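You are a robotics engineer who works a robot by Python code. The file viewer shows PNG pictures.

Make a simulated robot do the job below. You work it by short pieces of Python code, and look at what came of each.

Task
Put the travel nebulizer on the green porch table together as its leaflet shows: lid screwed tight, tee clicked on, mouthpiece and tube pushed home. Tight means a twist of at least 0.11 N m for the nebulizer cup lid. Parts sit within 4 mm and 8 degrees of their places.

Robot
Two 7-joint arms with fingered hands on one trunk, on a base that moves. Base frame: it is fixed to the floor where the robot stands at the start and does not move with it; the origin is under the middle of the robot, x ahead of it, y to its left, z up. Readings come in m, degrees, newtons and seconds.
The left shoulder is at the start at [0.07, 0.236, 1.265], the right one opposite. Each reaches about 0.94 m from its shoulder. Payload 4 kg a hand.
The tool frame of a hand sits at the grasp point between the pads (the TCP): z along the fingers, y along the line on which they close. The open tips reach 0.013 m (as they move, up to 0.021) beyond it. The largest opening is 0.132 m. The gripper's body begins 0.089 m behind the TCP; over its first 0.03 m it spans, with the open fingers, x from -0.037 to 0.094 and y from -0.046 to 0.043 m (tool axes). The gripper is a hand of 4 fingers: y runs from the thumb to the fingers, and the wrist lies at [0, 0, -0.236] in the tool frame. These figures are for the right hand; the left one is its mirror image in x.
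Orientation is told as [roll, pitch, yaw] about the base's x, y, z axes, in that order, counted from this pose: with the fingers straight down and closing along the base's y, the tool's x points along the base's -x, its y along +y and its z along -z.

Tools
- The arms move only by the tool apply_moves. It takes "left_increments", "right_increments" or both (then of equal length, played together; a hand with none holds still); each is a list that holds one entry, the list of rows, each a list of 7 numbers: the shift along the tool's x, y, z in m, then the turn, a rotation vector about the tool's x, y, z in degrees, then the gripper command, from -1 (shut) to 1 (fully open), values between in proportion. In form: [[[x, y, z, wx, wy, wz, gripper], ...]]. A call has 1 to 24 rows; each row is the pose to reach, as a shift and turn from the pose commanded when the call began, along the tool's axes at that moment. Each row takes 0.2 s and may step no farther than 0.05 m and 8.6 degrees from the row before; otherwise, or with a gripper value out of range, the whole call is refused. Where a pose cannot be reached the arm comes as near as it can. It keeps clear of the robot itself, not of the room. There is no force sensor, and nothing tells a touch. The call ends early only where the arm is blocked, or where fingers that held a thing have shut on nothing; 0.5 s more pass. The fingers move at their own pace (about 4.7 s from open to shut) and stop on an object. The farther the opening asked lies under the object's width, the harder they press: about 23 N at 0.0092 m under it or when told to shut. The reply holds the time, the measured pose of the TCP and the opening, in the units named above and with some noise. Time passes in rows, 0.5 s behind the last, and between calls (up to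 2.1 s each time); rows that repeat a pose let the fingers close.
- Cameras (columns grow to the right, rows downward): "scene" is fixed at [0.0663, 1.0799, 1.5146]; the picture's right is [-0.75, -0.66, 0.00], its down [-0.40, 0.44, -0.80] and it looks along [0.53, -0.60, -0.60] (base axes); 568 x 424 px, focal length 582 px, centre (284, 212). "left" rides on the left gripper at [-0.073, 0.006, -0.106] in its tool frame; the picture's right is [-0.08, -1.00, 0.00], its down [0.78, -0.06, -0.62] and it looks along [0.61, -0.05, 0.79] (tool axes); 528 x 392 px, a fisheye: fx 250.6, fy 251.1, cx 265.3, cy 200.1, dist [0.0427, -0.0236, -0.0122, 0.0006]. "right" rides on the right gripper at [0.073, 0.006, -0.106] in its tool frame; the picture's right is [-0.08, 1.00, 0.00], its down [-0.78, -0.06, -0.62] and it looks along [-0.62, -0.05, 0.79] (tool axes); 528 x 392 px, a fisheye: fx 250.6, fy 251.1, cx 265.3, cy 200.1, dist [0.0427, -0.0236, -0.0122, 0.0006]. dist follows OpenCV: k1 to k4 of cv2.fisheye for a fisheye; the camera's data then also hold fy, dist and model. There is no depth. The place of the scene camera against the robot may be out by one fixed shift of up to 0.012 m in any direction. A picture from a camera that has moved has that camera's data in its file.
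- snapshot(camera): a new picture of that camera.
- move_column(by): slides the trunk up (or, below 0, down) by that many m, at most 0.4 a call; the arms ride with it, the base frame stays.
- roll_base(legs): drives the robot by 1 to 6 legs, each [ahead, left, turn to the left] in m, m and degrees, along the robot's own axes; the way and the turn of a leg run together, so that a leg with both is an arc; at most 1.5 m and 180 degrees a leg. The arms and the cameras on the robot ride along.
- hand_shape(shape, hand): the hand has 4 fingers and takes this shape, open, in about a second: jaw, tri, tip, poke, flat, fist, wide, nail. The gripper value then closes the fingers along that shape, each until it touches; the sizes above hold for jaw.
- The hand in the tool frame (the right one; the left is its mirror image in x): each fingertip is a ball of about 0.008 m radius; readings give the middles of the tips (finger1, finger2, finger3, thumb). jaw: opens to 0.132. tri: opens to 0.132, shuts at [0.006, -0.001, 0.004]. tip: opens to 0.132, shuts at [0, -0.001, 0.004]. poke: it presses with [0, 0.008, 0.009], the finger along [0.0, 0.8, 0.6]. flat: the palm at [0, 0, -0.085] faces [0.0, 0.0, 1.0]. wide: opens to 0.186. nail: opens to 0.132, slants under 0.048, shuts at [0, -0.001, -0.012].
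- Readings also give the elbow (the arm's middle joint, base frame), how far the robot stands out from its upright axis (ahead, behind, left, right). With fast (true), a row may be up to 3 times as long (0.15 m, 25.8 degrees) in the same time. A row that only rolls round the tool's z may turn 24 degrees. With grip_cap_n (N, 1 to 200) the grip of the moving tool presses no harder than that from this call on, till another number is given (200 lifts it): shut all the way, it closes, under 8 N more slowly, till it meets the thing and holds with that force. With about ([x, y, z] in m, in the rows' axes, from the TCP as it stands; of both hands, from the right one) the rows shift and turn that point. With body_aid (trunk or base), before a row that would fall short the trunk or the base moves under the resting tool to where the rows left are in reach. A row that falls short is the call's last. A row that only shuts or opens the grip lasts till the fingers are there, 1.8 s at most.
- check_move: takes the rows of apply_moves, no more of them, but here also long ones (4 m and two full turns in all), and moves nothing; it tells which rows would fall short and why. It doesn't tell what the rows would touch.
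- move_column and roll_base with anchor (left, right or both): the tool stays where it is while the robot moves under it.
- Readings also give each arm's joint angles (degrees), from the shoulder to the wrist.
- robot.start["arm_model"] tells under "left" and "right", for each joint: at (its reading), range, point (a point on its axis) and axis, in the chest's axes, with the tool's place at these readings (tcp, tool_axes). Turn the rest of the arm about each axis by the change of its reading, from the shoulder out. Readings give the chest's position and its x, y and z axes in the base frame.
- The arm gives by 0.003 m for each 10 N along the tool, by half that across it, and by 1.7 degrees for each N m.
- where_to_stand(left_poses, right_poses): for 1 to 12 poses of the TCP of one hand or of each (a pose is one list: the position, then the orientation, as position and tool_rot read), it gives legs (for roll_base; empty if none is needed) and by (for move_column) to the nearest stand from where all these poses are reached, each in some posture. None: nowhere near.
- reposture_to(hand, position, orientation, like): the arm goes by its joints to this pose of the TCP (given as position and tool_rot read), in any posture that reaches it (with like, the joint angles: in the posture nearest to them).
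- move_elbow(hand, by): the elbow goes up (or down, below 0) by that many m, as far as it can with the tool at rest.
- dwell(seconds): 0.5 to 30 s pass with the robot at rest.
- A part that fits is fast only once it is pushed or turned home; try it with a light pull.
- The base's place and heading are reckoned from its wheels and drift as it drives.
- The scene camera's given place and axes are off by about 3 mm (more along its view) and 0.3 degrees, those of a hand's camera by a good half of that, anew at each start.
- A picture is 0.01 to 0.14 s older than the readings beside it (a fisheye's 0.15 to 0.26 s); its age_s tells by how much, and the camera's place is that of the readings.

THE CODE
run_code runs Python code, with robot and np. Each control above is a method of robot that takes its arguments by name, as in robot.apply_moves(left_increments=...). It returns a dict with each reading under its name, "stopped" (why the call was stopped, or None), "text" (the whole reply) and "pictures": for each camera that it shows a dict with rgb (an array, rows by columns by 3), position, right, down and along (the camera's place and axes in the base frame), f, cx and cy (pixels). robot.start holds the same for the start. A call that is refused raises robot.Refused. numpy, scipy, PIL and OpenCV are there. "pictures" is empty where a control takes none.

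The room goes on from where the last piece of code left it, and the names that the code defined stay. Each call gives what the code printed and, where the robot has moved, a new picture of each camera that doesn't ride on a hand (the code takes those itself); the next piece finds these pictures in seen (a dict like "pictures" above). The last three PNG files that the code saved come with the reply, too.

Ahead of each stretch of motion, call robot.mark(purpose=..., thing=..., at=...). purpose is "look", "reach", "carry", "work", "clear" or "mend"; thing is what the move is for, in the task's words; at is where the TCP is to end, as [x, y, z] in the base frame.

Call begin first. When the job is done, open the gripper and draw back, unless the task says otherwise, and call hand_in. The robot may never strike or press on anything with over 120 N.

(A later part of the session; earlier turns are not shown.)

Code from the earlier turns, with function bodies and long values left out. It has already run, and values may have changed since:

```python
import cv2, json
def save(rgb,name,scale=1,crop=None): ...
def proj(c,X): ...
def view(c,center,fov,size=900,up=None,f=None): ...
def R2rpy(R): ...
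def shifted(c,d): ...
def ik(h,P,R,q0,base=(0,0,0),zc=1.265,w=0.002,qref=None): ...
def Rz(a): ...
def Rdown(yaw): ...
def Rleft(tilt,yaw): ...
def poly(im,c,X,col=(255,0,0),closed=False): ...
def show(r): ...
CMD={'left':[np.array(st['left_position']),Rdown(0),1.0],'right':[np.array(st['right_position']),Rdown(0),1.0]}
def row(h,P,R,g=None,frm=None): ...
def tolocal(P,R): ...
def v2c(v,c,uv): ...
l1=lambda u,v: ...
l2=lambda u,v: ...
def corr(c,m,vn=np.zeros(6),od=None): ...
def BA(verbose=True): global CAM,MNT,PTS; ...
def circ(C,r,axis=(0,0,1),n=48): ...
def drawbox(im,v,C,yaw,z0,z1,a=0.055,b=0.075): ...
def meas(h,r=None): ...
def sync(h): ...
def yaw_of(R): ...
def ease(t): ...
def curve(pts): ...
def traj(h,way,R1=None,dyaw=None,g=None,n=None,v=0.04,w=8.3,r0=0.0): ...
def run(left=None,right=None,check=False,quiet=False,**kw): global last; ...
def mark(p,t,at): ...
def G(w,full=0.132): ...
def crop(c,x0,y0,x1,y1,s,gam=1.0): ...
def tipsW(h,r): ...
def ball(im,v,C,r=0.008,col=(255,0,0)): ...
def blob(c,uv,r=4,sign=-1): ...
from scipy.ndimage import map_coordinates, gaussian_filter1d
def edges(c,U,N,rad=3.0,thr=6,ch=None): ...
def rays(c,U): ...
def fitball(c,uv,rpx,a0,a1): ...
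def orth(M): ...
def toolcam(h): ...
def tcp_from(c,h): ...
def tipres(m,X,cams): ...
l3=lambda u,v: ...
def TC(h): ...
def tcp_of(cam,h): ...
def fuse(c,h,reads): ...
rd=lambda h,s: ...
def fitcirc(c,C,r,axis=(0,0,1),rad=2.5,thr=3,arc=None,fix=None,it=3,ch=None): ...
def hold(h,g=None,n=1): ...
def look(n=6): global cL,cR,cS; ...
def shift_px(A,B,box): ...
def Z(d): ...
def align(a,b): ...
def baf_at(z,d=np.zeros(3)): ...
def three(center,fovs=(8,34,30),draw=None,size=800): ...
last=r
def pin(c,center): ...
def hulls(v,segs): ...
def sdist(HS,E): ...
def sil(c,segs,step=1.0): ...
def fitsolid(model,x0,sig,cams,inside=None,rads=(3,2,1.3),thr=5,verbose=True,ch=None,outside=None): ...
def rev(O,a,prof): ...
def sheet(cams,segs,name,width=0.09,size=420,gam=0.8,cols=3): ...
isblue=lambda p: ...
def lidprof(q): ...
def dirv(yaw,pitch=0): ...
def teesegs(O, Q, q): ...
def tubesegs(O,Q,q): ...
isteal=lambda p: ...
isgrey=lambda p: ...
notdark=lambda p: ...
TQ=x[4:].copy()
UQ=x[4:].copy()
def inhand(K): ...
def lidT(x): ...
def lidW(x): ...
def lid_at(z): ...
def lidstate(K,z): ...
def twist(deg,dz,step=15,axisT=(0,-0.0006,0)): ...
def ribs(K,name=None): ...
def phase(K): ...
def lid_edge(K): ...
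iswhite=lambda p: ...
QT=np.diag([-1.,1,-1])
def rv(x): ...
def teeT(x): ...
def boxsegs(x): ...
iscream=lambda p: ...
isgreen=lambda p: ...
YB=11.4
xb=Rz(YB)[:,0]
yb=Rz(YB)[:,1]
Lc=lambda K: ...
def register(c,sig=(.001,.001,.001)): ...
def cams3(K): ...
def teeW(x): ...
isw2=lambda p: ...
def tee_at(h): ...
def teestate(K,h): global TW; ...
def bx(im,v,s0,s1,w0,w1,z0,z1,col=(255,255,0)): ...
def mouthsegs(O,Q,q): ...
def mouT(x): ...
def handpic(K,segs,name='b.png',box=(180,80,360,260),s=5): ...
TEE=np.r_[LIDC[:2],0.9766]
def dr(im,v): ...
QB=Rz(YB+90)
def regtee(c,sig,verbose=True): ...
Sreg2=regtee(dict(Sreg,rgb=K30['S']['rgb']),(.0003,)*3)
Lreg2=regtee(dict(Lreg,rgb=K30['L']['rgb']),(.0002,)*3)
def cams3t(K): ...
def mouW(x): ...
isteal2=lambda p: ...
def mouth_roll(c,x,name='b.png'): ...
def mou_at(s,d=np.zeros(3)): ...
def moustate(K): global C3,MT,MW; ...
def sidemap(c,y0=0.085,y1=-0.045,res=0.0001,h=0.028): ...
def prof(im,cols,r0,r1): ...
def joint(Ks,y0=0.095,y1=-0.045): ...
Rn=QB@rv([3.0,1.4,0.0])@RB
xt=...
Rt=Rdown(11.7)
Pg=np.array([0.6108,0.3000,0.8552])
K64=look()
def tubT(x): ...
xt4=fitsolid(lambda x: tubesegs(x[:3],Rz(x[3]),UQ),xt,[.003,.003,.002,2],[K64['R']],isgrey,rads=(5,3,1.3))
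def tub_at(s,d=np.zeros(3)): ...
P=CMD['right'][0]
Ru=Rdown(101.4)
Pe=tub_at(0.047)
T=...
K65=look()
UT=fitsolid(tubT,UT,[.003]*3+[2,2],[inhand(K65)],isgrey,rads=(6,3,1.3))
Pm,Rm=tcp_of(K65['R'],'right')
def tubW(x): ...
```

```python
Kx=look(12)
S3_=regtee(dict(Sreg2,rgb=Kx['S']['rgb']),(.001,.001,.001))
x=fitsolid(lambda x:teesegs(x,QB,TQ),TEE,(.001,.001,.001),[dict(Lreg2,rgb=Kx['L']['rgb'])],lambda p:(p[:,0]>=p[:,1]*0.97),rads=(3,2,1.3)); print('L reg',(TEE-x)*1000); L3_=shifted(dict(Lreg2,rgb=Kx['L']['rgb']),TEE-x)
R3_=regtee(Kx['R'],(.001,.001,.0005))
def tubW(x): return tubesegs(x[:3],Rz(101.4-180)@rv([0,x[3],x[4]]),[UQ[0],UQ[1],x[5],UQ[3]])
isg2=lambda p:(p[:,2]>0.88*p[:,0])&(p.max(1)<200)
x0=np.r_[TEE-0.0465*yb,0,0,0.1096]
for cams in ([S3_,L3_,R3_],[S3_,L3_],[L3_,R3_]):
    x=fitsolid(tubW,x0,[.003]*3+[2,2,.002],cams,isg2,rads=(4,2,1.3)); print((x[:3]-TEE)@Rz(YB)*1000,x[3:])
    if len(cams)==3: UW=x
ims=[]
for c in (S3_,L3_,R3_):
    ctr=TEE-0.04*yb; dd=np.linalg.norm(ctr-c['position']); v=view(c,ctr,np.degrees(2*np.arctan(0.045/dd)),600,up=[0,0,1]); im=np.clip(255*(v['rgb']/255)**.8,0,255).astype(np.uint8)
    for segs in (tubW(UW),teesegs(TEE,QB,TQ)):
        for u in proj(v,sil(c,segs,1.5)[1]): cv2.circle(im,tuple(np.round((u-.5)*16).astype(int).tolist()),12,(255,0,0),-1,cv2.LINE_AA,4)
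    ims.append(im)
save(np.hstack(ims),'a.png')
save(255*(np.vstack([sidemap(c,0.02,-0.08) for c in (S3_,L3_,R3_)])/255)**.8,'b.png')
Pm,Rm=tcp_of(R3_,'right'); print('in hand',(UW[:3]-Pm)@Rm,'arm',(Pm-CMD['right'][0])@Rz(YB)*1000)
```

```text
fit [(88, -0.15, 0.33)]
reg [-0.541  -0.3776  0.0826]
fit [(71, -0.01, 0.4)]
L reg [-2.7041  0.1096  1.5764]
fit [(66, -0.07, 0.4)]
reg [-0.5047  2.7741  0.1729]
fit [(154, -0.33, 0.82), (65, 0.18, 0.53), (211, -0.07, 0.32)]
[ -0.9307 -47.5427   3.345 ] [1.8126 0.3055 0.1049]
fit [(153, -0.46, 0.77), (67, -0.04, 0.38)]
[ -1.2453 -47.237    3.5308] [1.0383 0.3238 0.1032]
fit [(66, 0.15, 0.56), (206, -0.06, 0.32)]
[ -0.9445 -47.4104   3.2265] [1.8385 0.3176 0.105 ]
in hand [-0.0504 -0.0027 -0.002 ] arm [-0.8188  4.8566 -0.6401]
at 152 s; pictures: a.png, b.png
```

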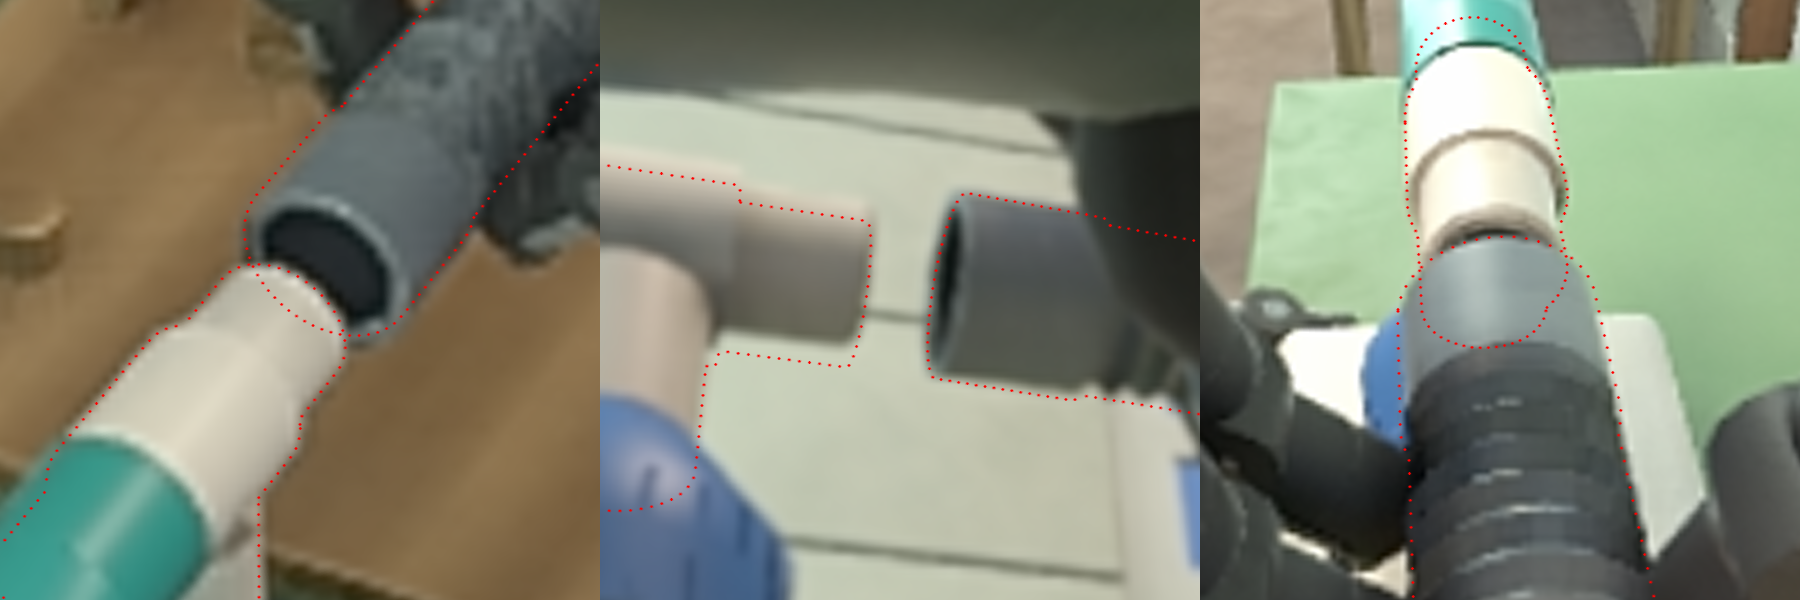

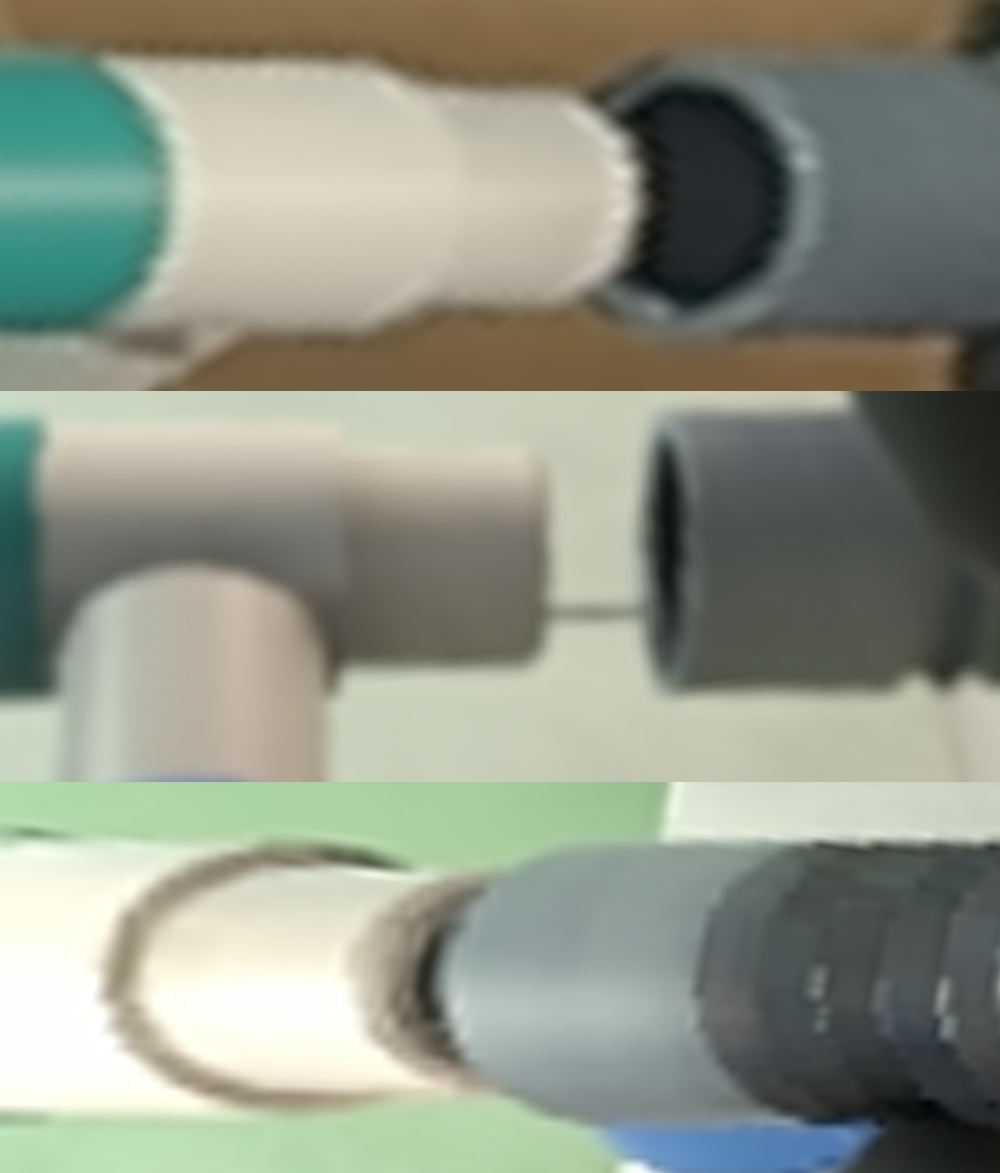

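```python
def edge1(im,cols,r0,r1):
    g=im[r0:r1,cols[0]:cols[1]].mean(1); dd=np.linalg.norm(gaussian_filter1d(g,4,order=1,axis=0),axis=1); i=dd.argmax(); lo=max(i-12,0); w=dd[lo:i+13]**2; return (r0+(w*np.arange(lo,lo+len(w))).sum()/w.sum())/10
def mid(im,cols,r):
    c=196; a=edge1(im,cols,c-r-22,c-r+22); b=edge1(im,cols,c+r-22,c+r+22); return round((a+b)/2-19.6,2),round(b-a,2)
L3_=dict(Lreg2,rgb=Kx['L']['rgb']); R3_=Kx['R']
mp=[sidemap(c,0.02,-0.16) for c in (S3_,L3_,R3_)]
print('S tee',mid(mp[0],(260,360),135),'spigot',mid(mp[0],(450,550),110),'tube',mid(mp[0],(690,760),140),mid(mp[0],(780,880),140))
print('L spigot',mid(mp[1],(360,440),110),mid(mp[1],(440,520),110),'tube',mid(mp[1],(690,770),140),mid(mp[1],(770,850),140))
print('R tee',mid(mp[2],(100,250),135),'spigot',mid(mp[2],(420,470),110),'tube',mid(mp[2],(600,760),140),mid(mp[2],(1380,1520),140))
save(255*(np.vstack(mp)/255)**.8,'b.png')
x=fitsolid(tubW,x0,[.003]*3+[2,2,.002],[S3_,L3_,R3_],isg2,rads=(4,2,1.3)); print((x[:3]-TEE)@Rz(YB)*1000,x[3:]); UW=x
Pm,Rm=tcp_of(R3_,'right'); print('in hand',(UW[:3]-Pm)@Rm,'arm',(Pm-CMD['right'][0])@Rz(YB)*1000)
for c in (S3_,L3_,R3_):
    n=c['position']-TEE; n-=yb*(n@yb); n/=np.linalg.norm(n); dn=np.cross(n,yb); dn*=-np.sign(dn[2]) if abs(dn[2])>0.2 else -np.sign(dn@xb); print('down',dn@Rz(YB))
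```

```text
S tee (np.float64(-0.06), np.float64(26.67)) spigot (np.float64(0.08), np.float64(21.22)) tube (np.float64(-0.71), np.float64(27.66)) (np.float64(-0.09), np.float64(28.49))
L spigot (np.float64(0.56), np.float64(20.83)) (np.float64(0.63), np.float64(20.57)) tube (np.float64(-0.63), np.float64(27.94)) (np.float64(-0.64), np.float64(27.91))
R tee (np.float64(0.03), np.float64(27.18)) spigot (np.float64(-0.43), np.float64(20.12)) tube (np.float64(0.59), np.float64(28.12)) (np.float64(0.36), np.float64(27.61))
fit [(152, -0.0, 0.86), (69, -0.17, 0.37), (197, -0.01, 0.29)]
[ -0.4358 -47.4811   0.5473] [ 0.2704 -0.0079  0.1074]
in hand [-0.0533 -0.0033  0.0006] arm [-0.8724  2.0375 -0.813 ]
down [-0.873   0.     -0.4877]
down [ 0.6426  0.     -0.7662]
down [-0.9954 -0.     -0.096 ]
at 152 s; pictures: b.png
```

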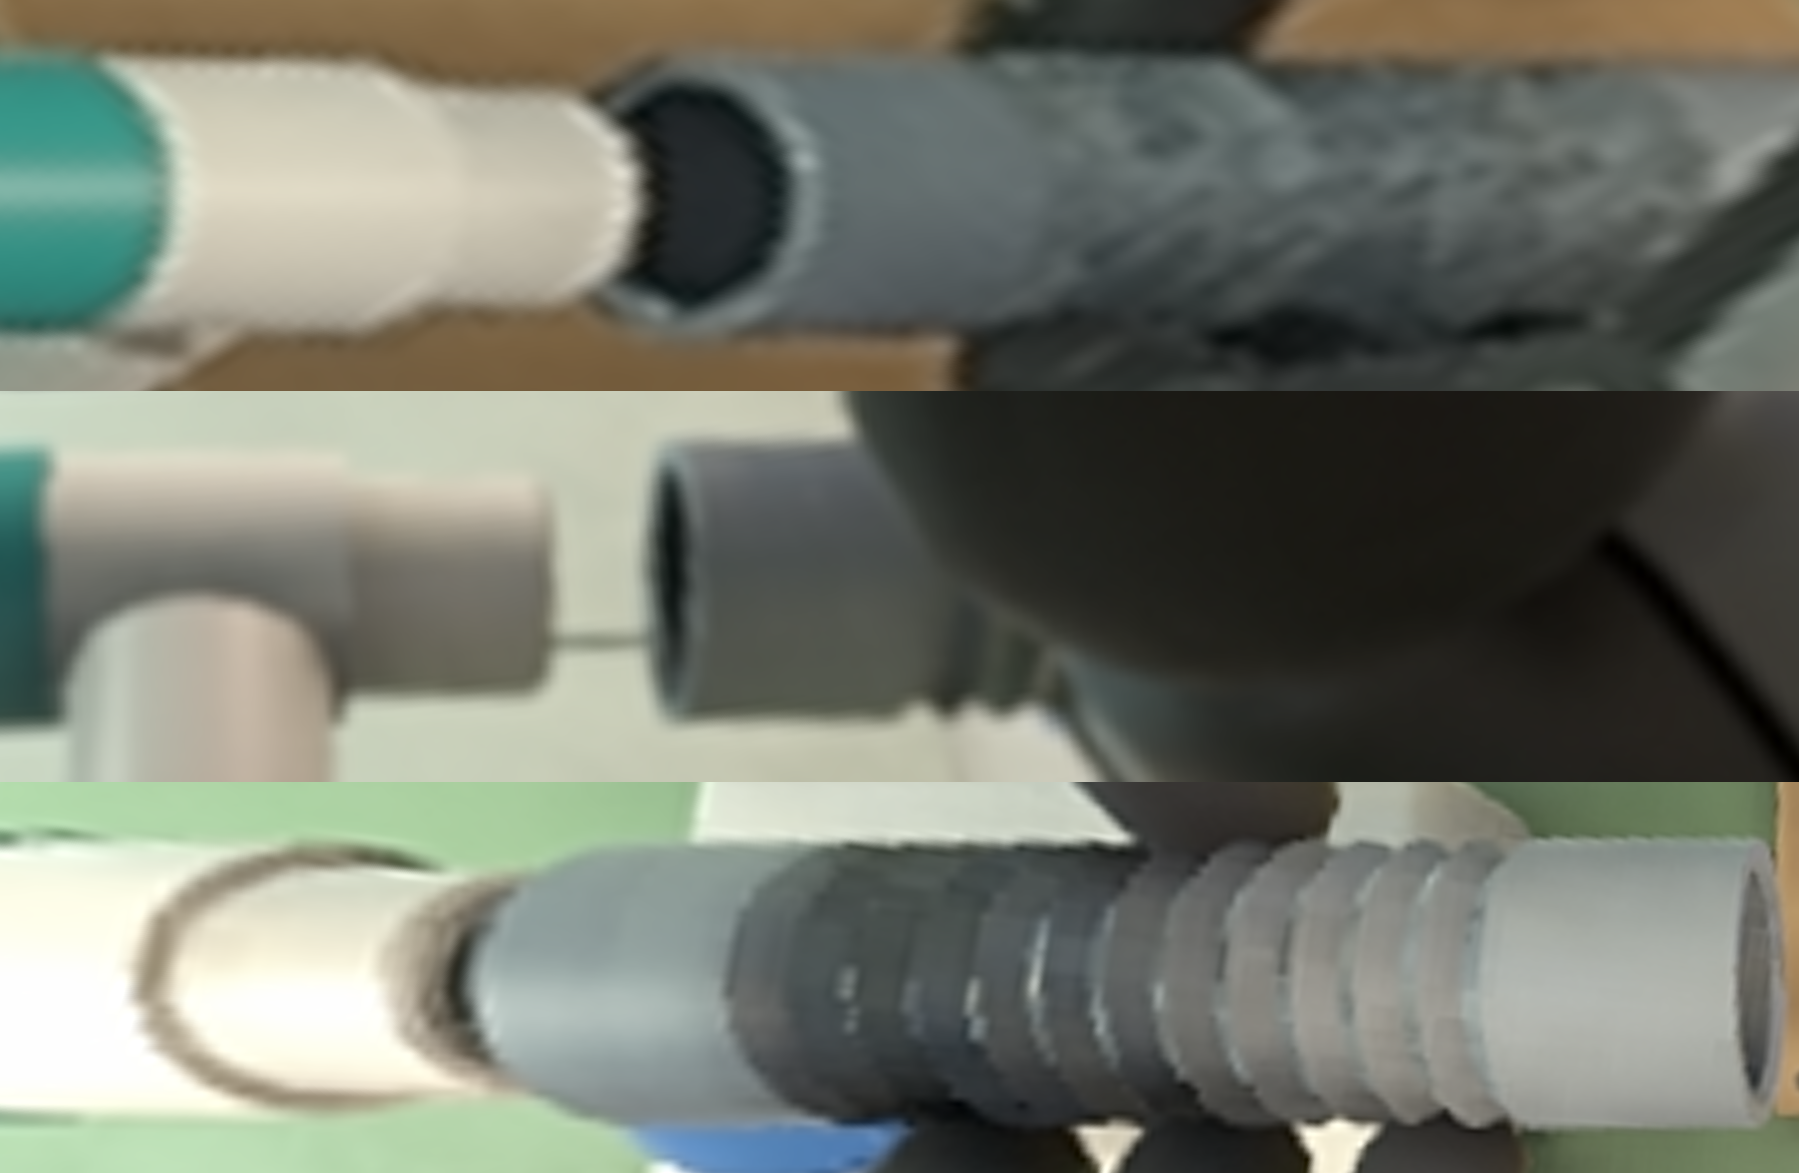

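```python
U0=CMD['right'][0]+0.0475*yb+0.0003*xb+Z(-0.0004)   # command for the tube's end at the tee's centre
def tub_at(s,d=np.zeros(3)): return U0-s*yb+d
run(right=[(tub_at(s),Ru,-1) for s in (0.041,0.036)])
def tubstate(K,s):
    global UW
    C=[dict(S3_,rgb=K['S']['rgb']),dict(Lreg2,rgb=K['L']['rgb']),K['R']]
    x=fitsolid(tubW,np.r_[TEE-s*yb,0,0,0.1074],[.003]*3+[2,2,.002],C,isg2,rads=(4,2,1.3)); print('tube end',(x[:3]-TEE)@Rz(YB)*1000,x[3:]); UW=x
    Pm,Rm=tcp_of(K['R'],'right'); print('in hand',(UW[:3]-Pm)@Rm,'arm',(Pm-CMD['right'][0])@Rz(YB)*1000)
    print('box in left',shift_px(K65['L'],K['L'],(200,150,380,230)),'lid in left',shift_px(K65['L'],K['L'],(218,235,300,300)),'leaflet in left',shift_px(K65['L'],K['L'],(310,240,380,262)))
    mp=[sidemap(c,0.09,-0.09) for c in C]
    save(255*(np.vstack(mp)/255)**.8,'b.png'); return mp
K66=look(10); mp=tubstate(K66,0.036)
```

```text
stopped: None t 152.9
left [0.4224, 0.6054, 0.8573] [0.7, 64.2, -169.1] 0.1567 [-19.2, 8.4, -45.4, 121.3, 49.5, -28.3, -105.5]
right [0.4753, 0.5228, 0.9769] [0.1, 0.0, 101.2] 0.0239 [114.8, 10.6, -118.5, 99.7, -62.9, 20.2, -0.7]
base [-0.0195, 0.439, 12.2] chest [-0.0192, 0.4403, 1.266]
right err [-1.5666 -0.0395 -1.3197] [-0.0196  0.0981 -0.2   ]
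["right joints allow a turn about the tool's z of: [180.0, -180.0]"]
fit [(148, -0.1, 0.88), (80, -0.12, 0.49), (181, 0.05, 0.34)]
tube end [ -0.3181 -37.0572   0.2955] [ 1.1565 -0.1242  0.1051]
in hand [-0.0541 -0.0036  0.0001] arm [-1.3698  0.2003 -1.1322]
box in left (array([-0.02,  0.05]), 1.0) lid in left (array([0.02, 0.05]), 1.0) leaflet in left (array([0.08, 0.01]), 0.999)
at 153 s; pictures: scene, b.png
```

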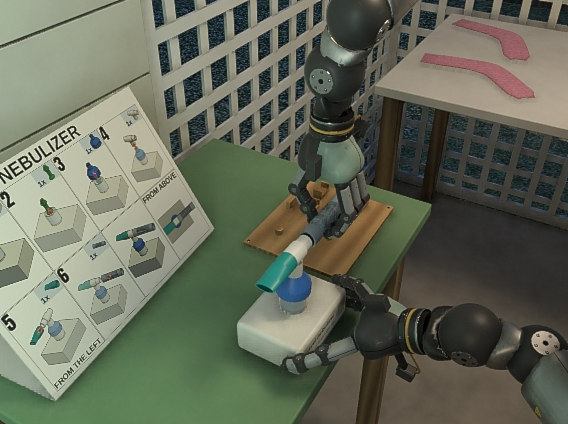

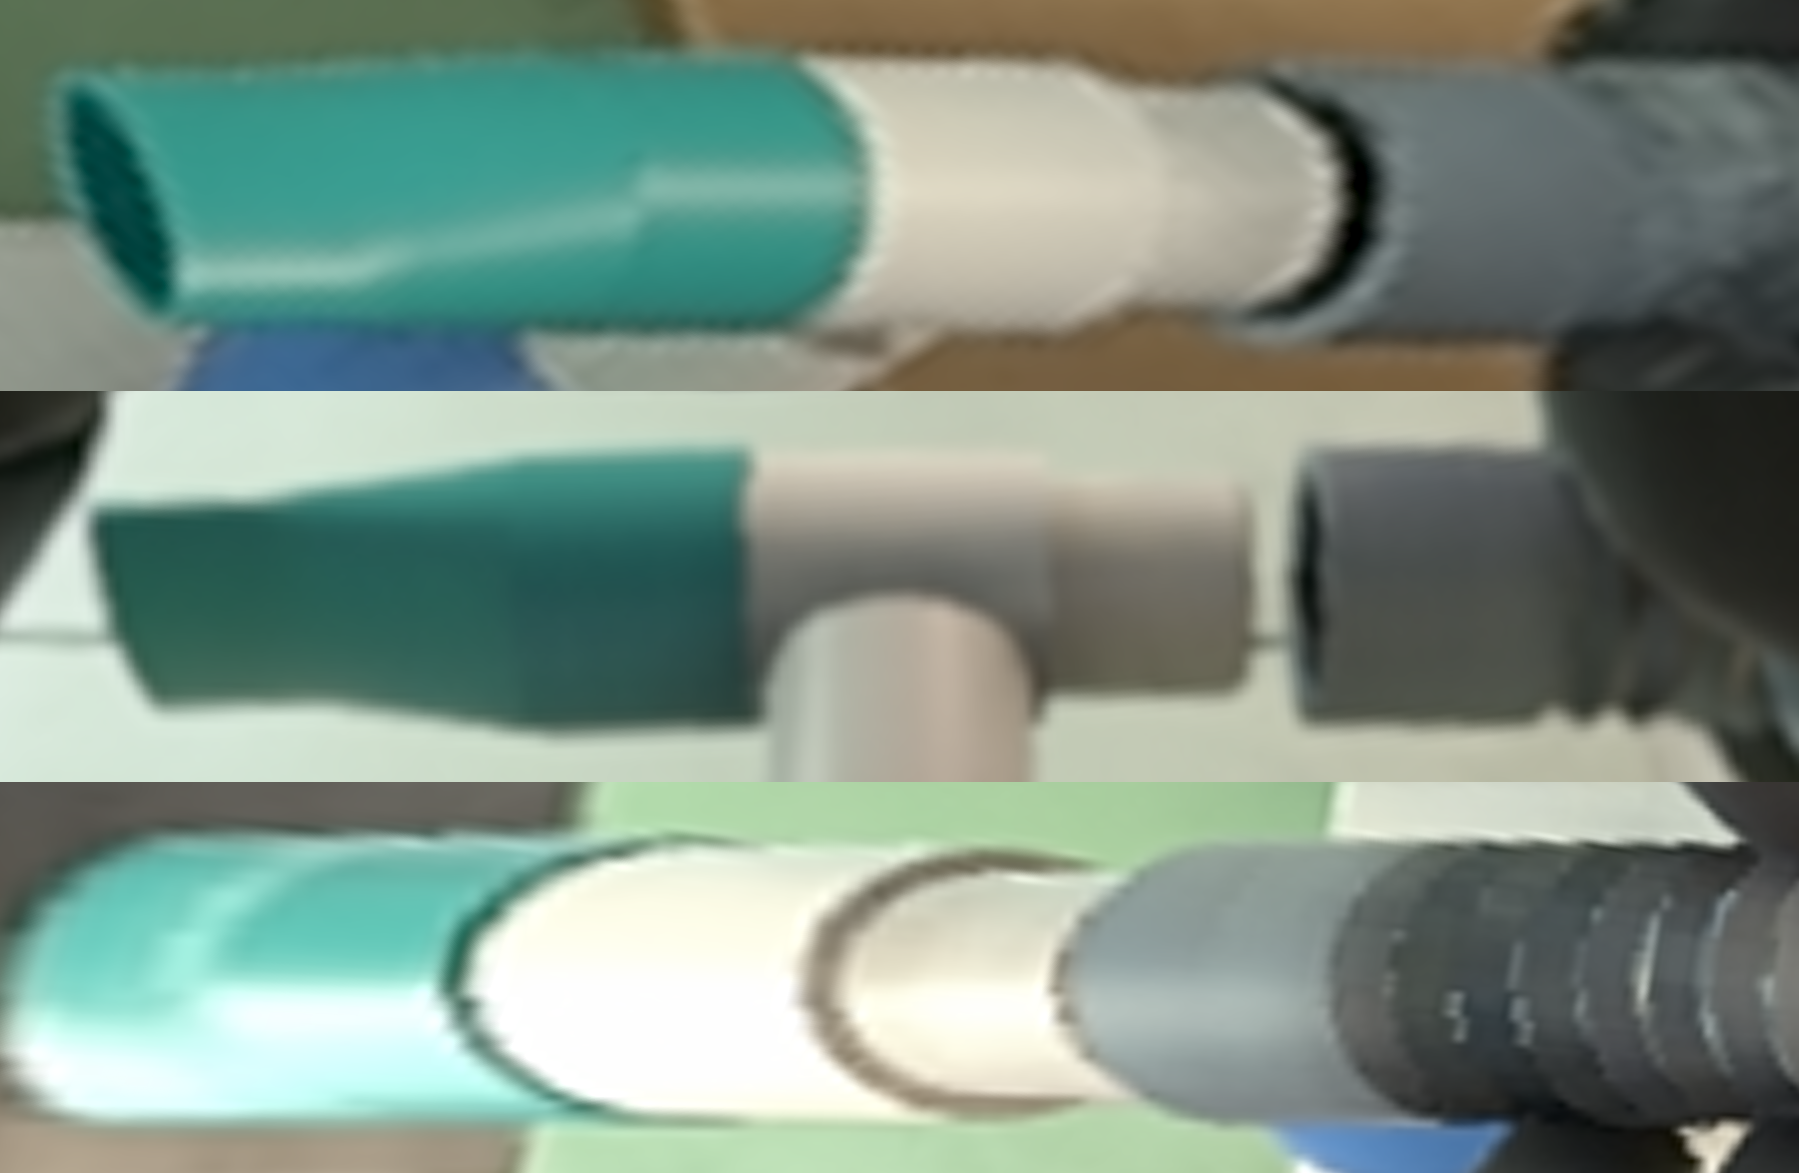

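```python
du=0.0002*xb
mark('work','tube',tub_at(0.0125,du))
run(right=[(tub_at(s,du),Ru,-1) for s in (0.033,0.030,0.026,0.022,0.018,0.015,0.0135)])
K67=look(10); mp=tubstate(K67,0.015)
```

```text
stopped: None t 154.5
left [0.4224, 0.6054, 0.8573] [0.7, 64.2, -169.1] 0.1567 [-19.2, 8.4, -45.4, 121.4, 49.5, -28.3, -105.5]
right [0.4718, 0.5451, 0.9769] [0.0, 0.2, 101.1] 0.0241 [114.1, 7.3, -117.5, 96.9, -63.4, 20.8, 0.2]
base [-0.0195, 0.439, 12.2] chest [-0.0192, 0.4401, 1.266]
right err [-0.8154  0.1649 -1.3197] [-0.1962 -0.039  -0.3   ]
["right joints allow a turn about the tool's z of: [180.0, -190.0]"]
fit [(142, -0.21, 0.87), (91, -0.13, 0.5), (187, 0.06, 0.31)]
tube end [  0.1745 -14.8635   0.3004] [ 1.0423 -0.0308  0.1077]
in hand [-0.0537 -0.0034  0.0006] arm [-0.9588  0.2653 -0.5335]
box in left (array([ 0.  , -0.01]), 0.999) lid in left (array([-0.05,  0.07]), 0.986) leaflet in left (array([ 0.03, -0.  ]), 1.0)
at 155 s; pictures: scene, b.png
```

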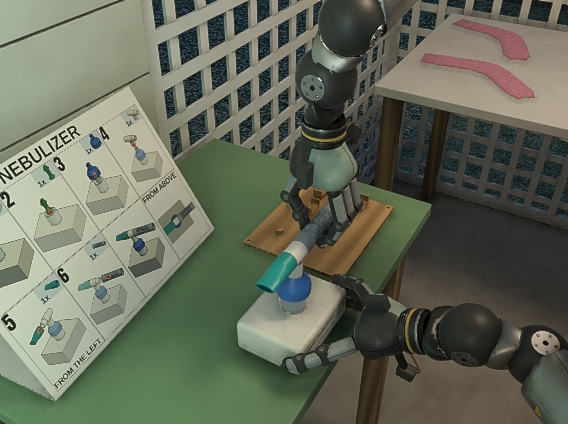

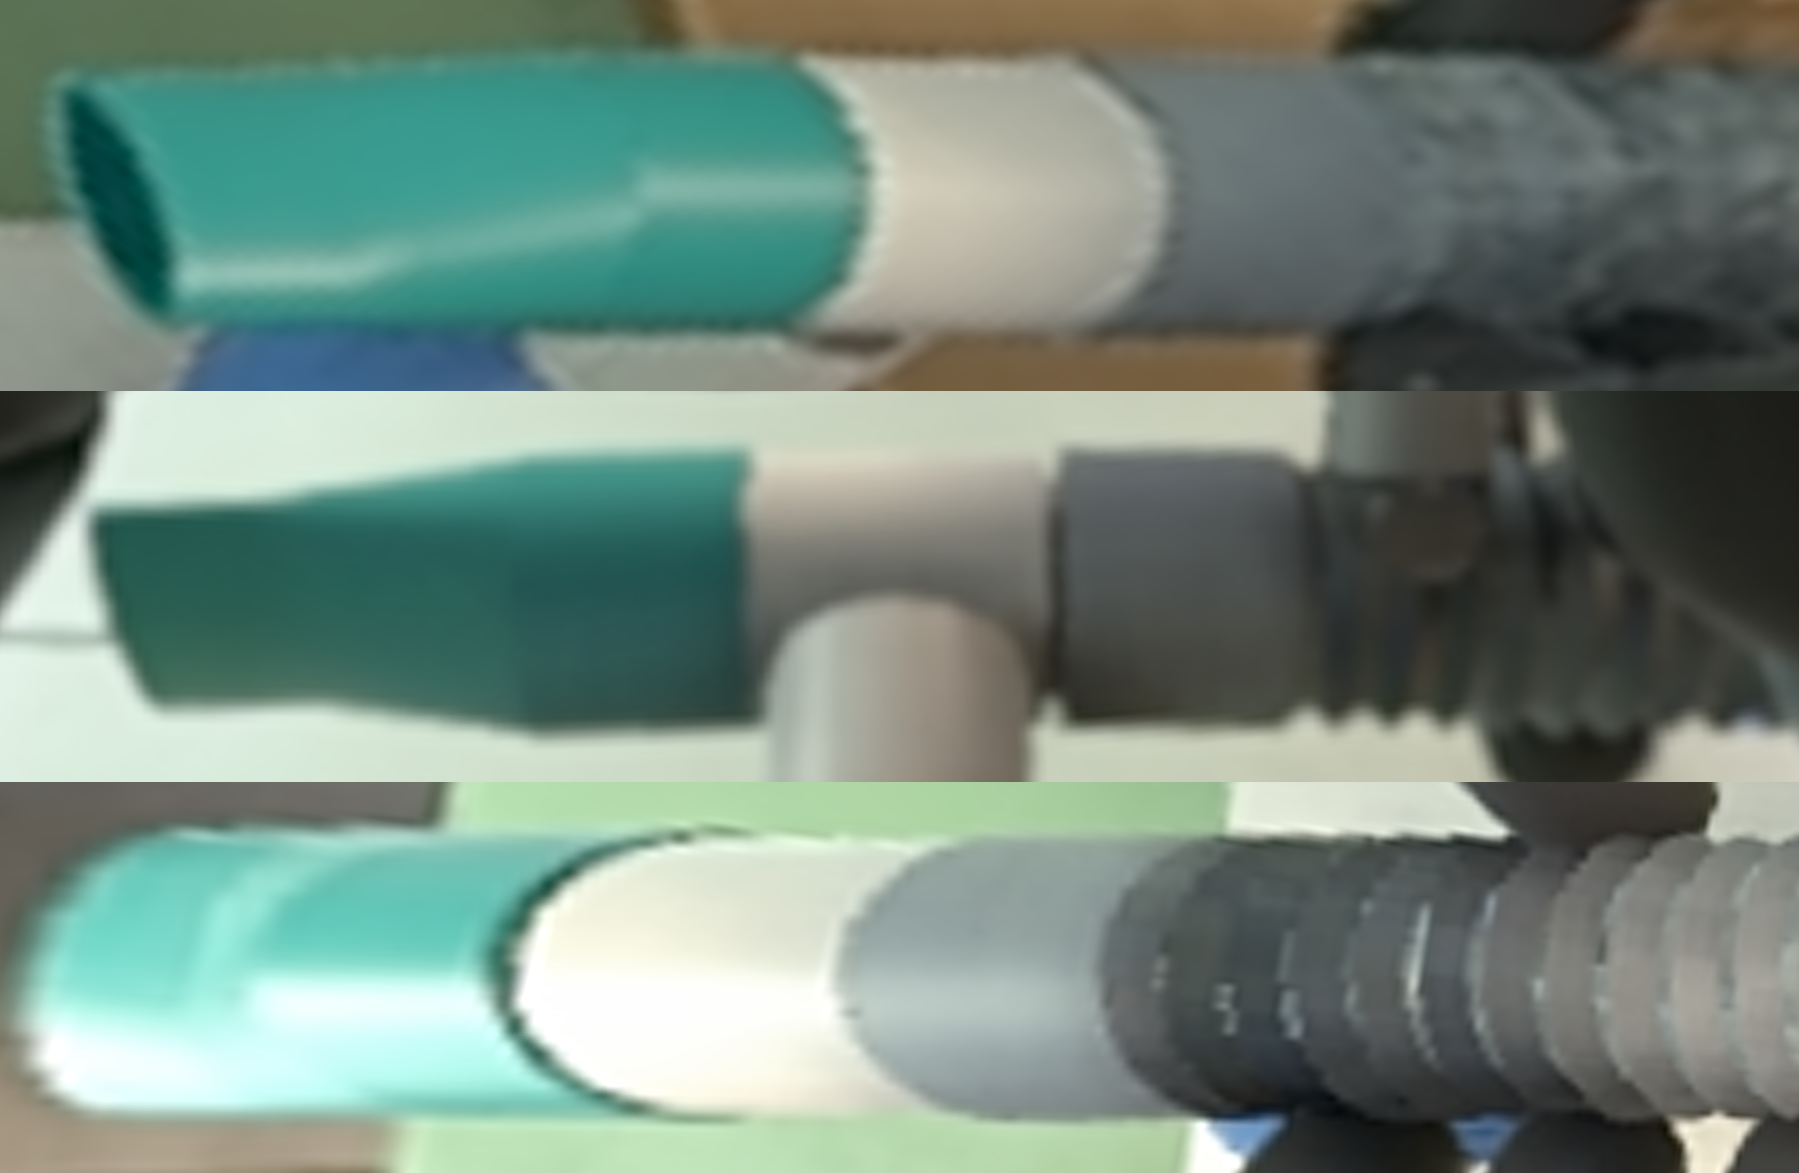

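```python
run(right=[(tub_at(s,du),Ru,-1) for s in (0.0115,0.0095,0.008,0.007)])
K68=look(10); mp=tubstate(K68,0.0137)
```

```text
stopped: None t 155.7
left [0.4233, 0.6065, 0.8574] [0.7, 64.3, -168.8] 0.1571 [-19.2, 8.4, -45.3, 121.3, 49.5, -28.3, -105.3]
right [0.4737, 0.546, 0.9776] [0.0, 0.4, 101.0] 0.0241 [114.0, 6.6, -117.4, 96.1, -63.7, 21.1, 0.3]
base [-0.0195, 0.4389, 12.2] chest [-0.0181, 0.4398, 1.2665]
right err [ 2.3694 -5.3069 -0.6197] [-0.3924 -0.0777 -0.4   ]
["right joints allow a turn about the tool's z of: [180.0, -190.0]"]
fit [(139, -0.34, 0.85), (84, -0.12, 0.47), (171, -0.04, 0.28)]
tube end [  1.3955 -14.6027   0.7833] [ 0.6177 -0.1298  0.106 ]
in hand [-0.0537 -0.0032  0.0001] arm [ 0.2772 -5.9251 -0.3642]
box in left (array([0.71, 0.13]), 0.997) lid in left (array([0.5 , 0.11]), 0.975) leaflet in left (array([-0.46, -0.09]), 0.993)
at 156 s; pictures: scene, b.png
```

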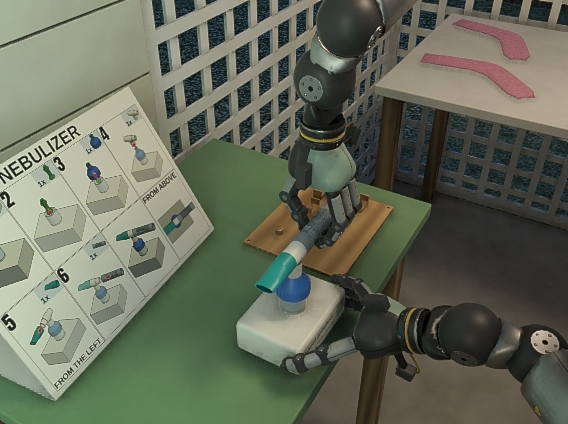

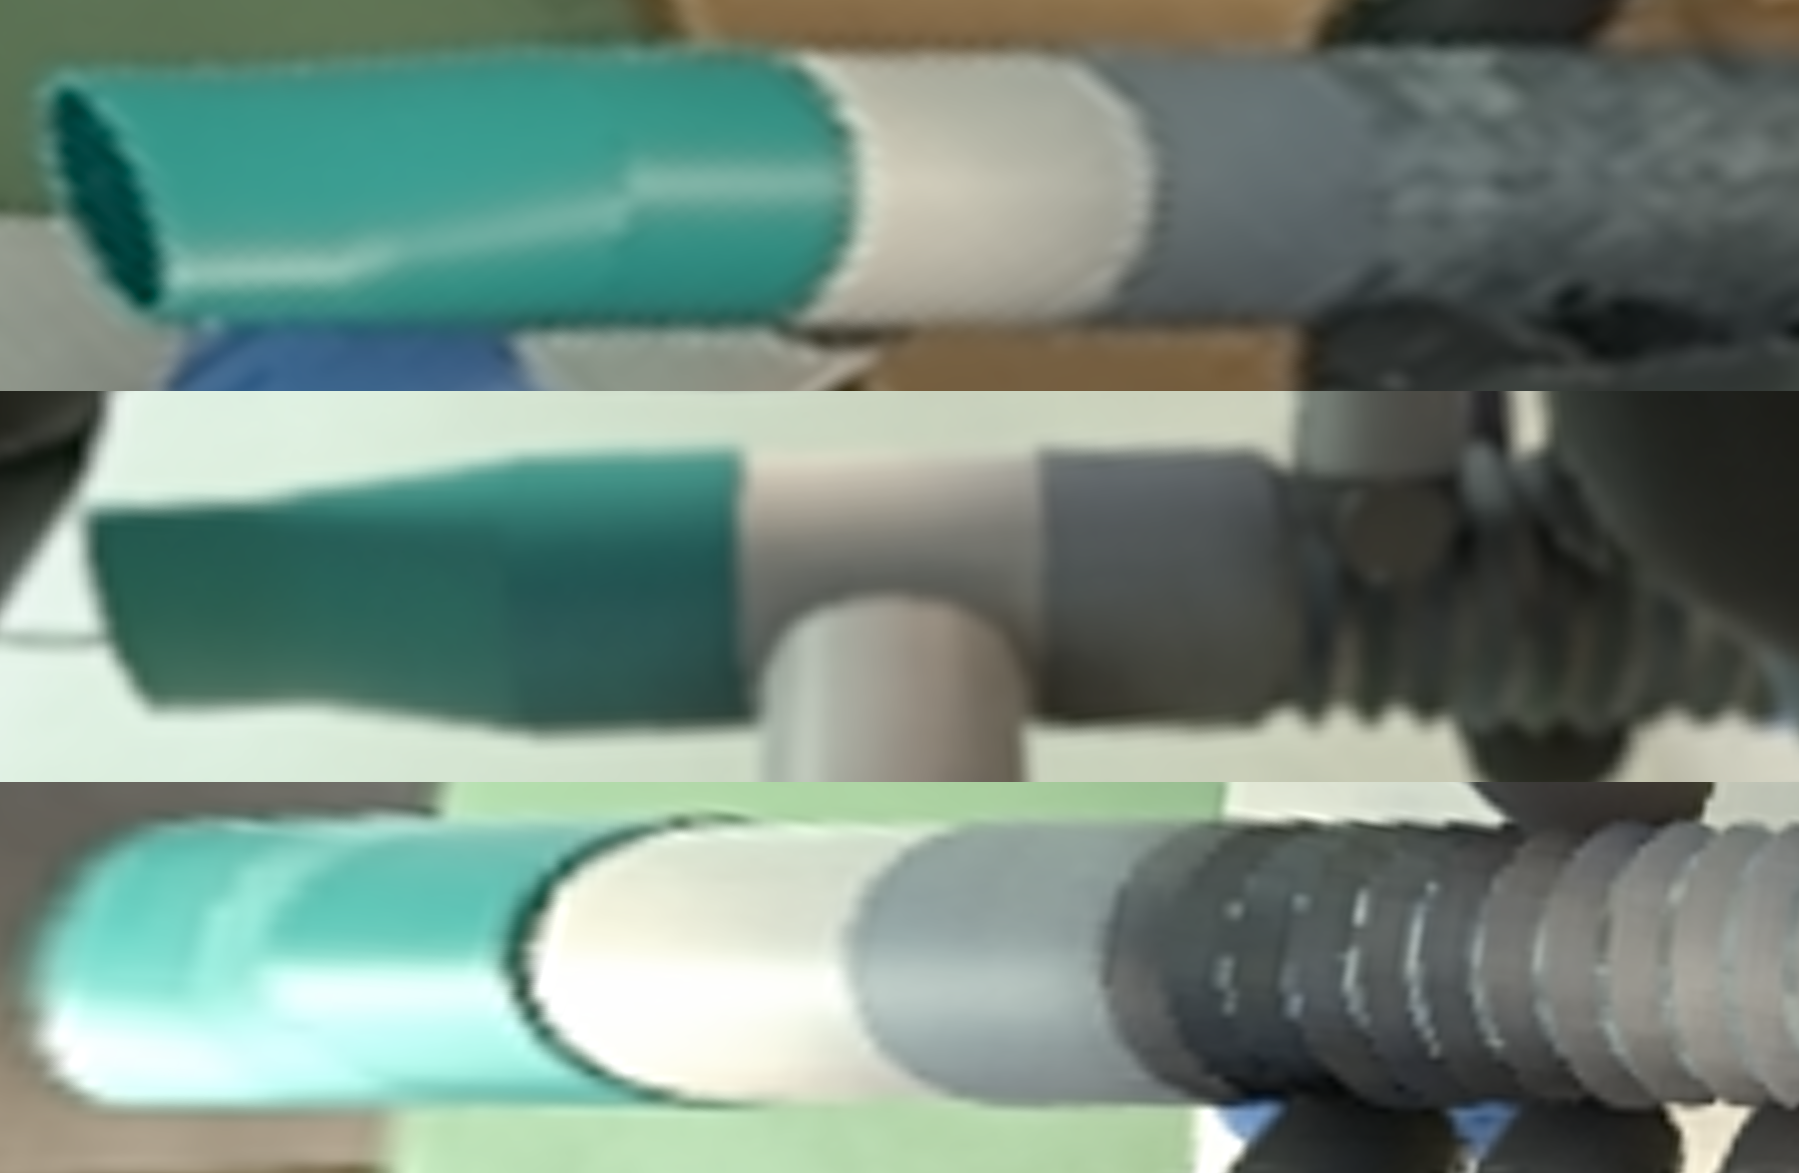

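```python
mark('clear','tube',tub_at(0.0112,du))
run(right=[(tub_at(s,du),Ru,-1) for s in (0.009,0.0112)]+[(tub_at(0.0112,du),Ru,G(0.043))])
K69=look(10); mp=tubstate(K69,0.0137)
```

```text
stopped: None t 157.4
left [0.4232, 0.6066, 0.8574] [0.7, 64.1, -168.8] 0.1571 [-19.1, 8.2, -45.4, 121.2, 49.7, -28.2, -105.6]
right [0.4723, 0.5484, 0.978] [-0.1, 0.1, 101.2] 0.0456 [114.0, 6.9, -117.3, 96.5, -63.4, 20.9, 0.2]
base [-0.0195, 0.439, 12.2] chest [-0.0186, 0.4415, 1.2655]
right err [ 0.1393  1.2103 -0.2197] [-0.0785 -0.1177 -0.1999]
["right joints allow a turn about the tool's z of: [180.0, -190.0]"]
fit [(159, 0.23, 1.0), (99, 0.09, 0.56), (193, -0.01, 0.33)]
tube end [  1.1677 -15.1522   0.1462] [ 2.2634 -0.2456  0.1073]
in hand [-0.0509 -0.0036  0.0008] arm [-0.0918  0.4863 -0.5786]
box in left (array([0.51, 0.04]), 0.997) lid in left (array([0.35, 0.04]), 0.963) leaflet in left (array([-0.84, -0.1 ]), 0.992)
at 157 s; pictures: scene, b.png
```

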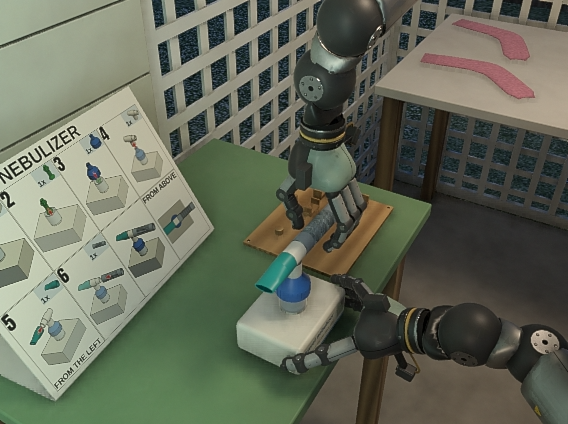

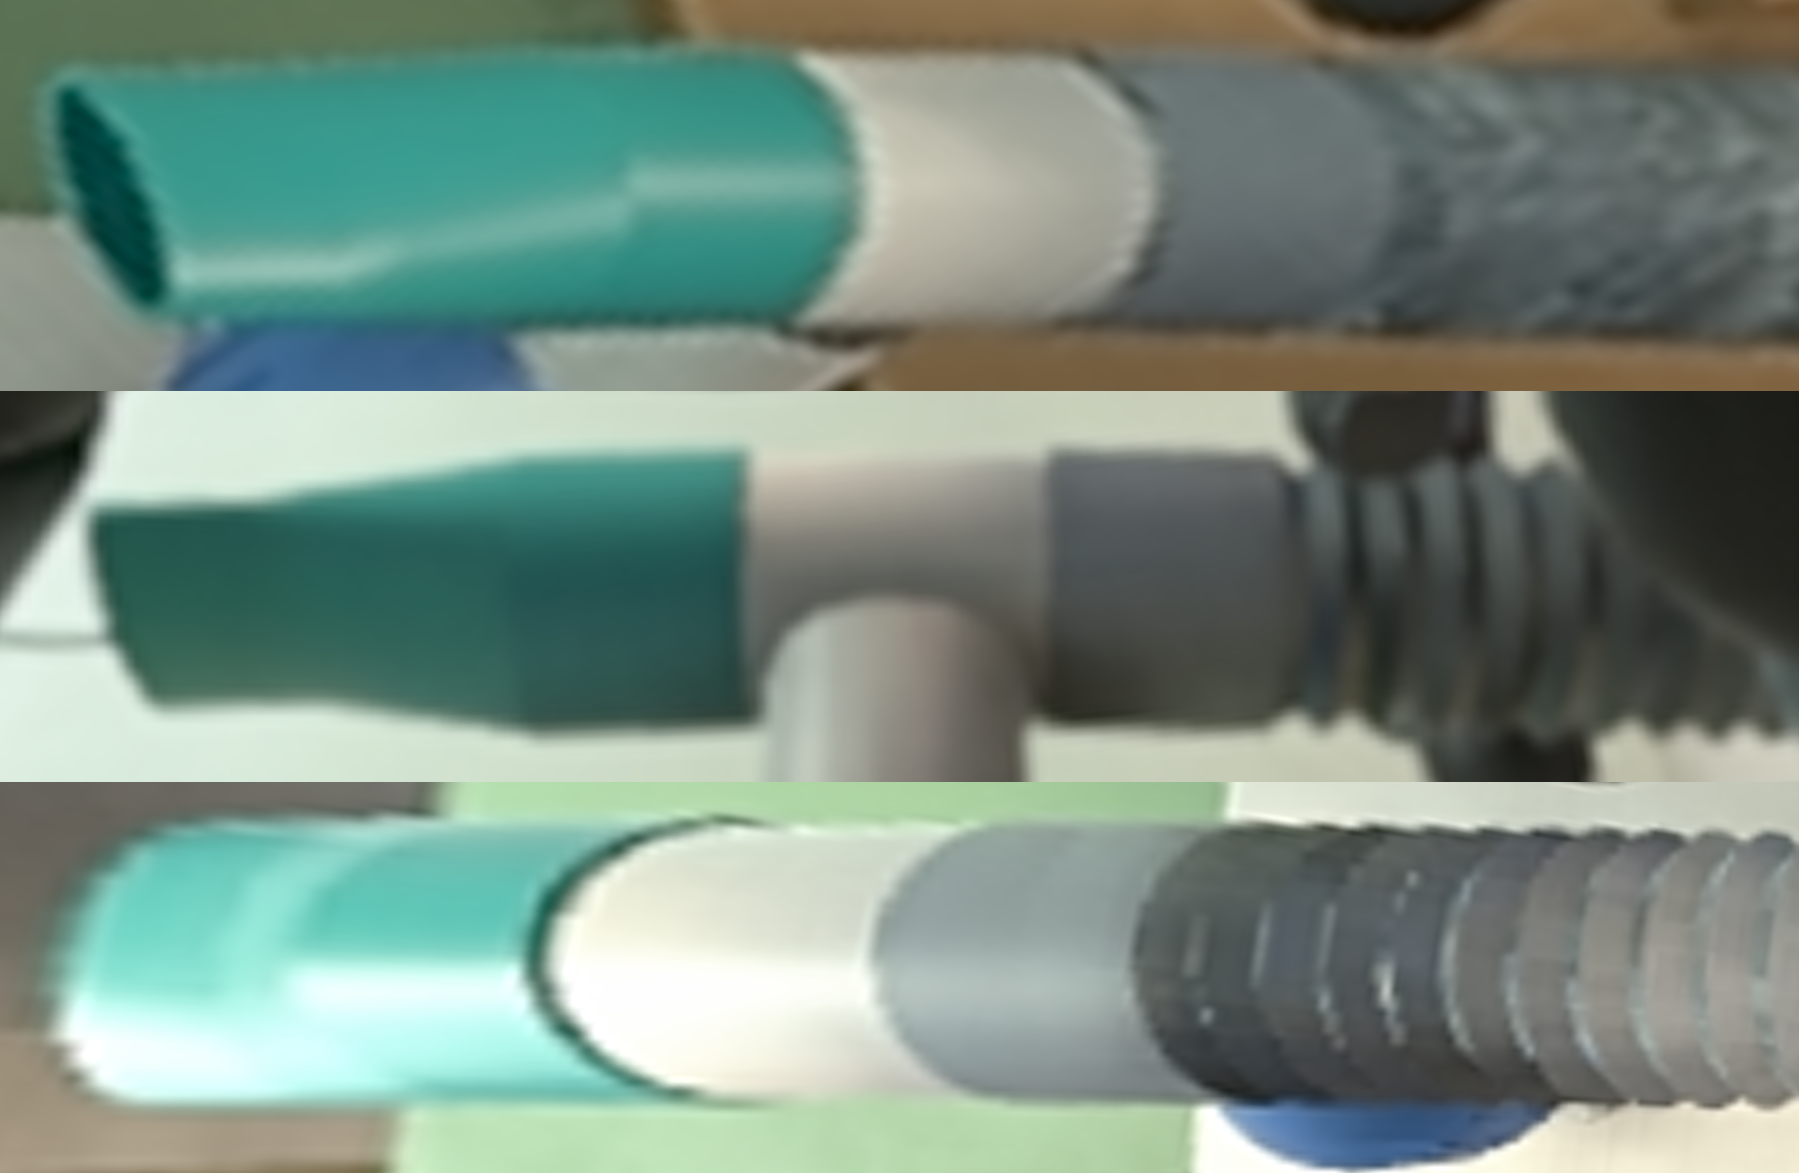

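```python
ims=[]
for i in range(26,36):
    K=globals()['K%d'%i]; s_t=K['st']
    print(i, s_t.get('time'), rd('right',s_t)[0], s_t.get('right_opening'))
    ims.append(crop(K['L'],215,255,315,345,4,0.7)['rgb'])
save(np.vstack([np.hstack(ims[:5]),np.hstack(ims[5:])]),'a.png')
print([k for k in last.keys()])
ims=[]
for i in list(range(35,40))+list(range(41,63)):
    K=globals()['K%d'%i]; s_t=K['st']
    print(i, s_t.get('time'), ((rd('right',s_t)[0]-TEE)@Rz(YB)*1000).round(1), s_t.get('right_opening'))
    im=np.clip(255*(sidemap(dict(Lreg2,rgb=K['L']['rgb']),0.095,-0.03,0.00025)/255)**.7,0,255).astype(np.uint8).copy(); cv2.putText(im,str(i),(5,150),0,0.7,(255,0,0),2); ims.append(im)
ims.append(0*ims[0])
save(np.hstack([np.vstack(ims[i:i+7]) for i in range(0,28,7)]),'b.png')
```

```text
26 None [0.4619, 0.6117, 0.9908] None
27 None [0.4625, 0.6129, 0.9811] None
28 None [0.4624, 0.6128, 0.9808] None
29 None [0.4636, 0.6127, 0.9816] None
30 None [0.6554, 0.3672, 0.8849] None
31 None [0.6532, 0.3691, 0.8561] None
32 None [0.653, 0.3694, 0.8562] None
33 None [0.6538, 0.3698, 0.8864] None
34 None [0.4444, 0.691, 0.9781] None
35 None [0.4477, 0.6817, 0.9817] None
['stopped', 'text', 'time_s', 'left_position', 'left_tool_rot', 'left_gripper_width', 'left_shape', 'left_fingertips', 'left_joint angles', 'left_elbow', 'right_position', 'right_tool_rot', 'right_gripper_width', 'right_shape', 'right_fingertips', 'right_joint angles', 'right_elbow', "right joints allow a turn about the tool's z of", 'trunk travel left (down, up)', 'robot x, y, heading', 'stands out', 'chest position', 'chest axes', 'pictures']
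35 None [ 0.1 70.2  5.1] None
36 None [-0.4 46.5  5.7] None
37 None [-0.5 46.3  5.7] None
38 None [-0.4 47.7  5.1] None
39 None [ 0.4 45.5  4.8] None
41 None [ 1.6 50.3 30.4] None
42 None [ 0.3 48.   4.3] None
43 None [ 0.5 47.9  4.3] None
44 None [-0.6 51.2  4.5] None
45 None [ 0.9 55.9  4.6] None
46 None [ 0.  73.6  3.8] None
47 None [-0.5 49.7  5.9] None
48 None [ 1.  47.5  4.7] None
49 None [ 0.9 47.3  4.7] None
50 None [ 1.2 47.7  5. ] None
51 None [ 1.2 47.7  5.1] None
52 None [-0.2 46.   5.1] None
53 None [ 0.4 48.2  5.5] None
54 None [ 0.3 48.3  5.6] None
55 None [ 1.  50.8  6.5] None
56 None [ 1.  50.8  6.5] None
57 None [-0.5 52.6  2.5] None
58 None [-0.9 51.9  1.8] None
59 None [ -0.  103.1  12.7] None
60 None [-0.3 70.9  2.4] None
61 None [-0.2 46.2  1.6] None
62 None [ 1.4 44.   2.5] None
at 157 s; pictures: a.png, b.png
```

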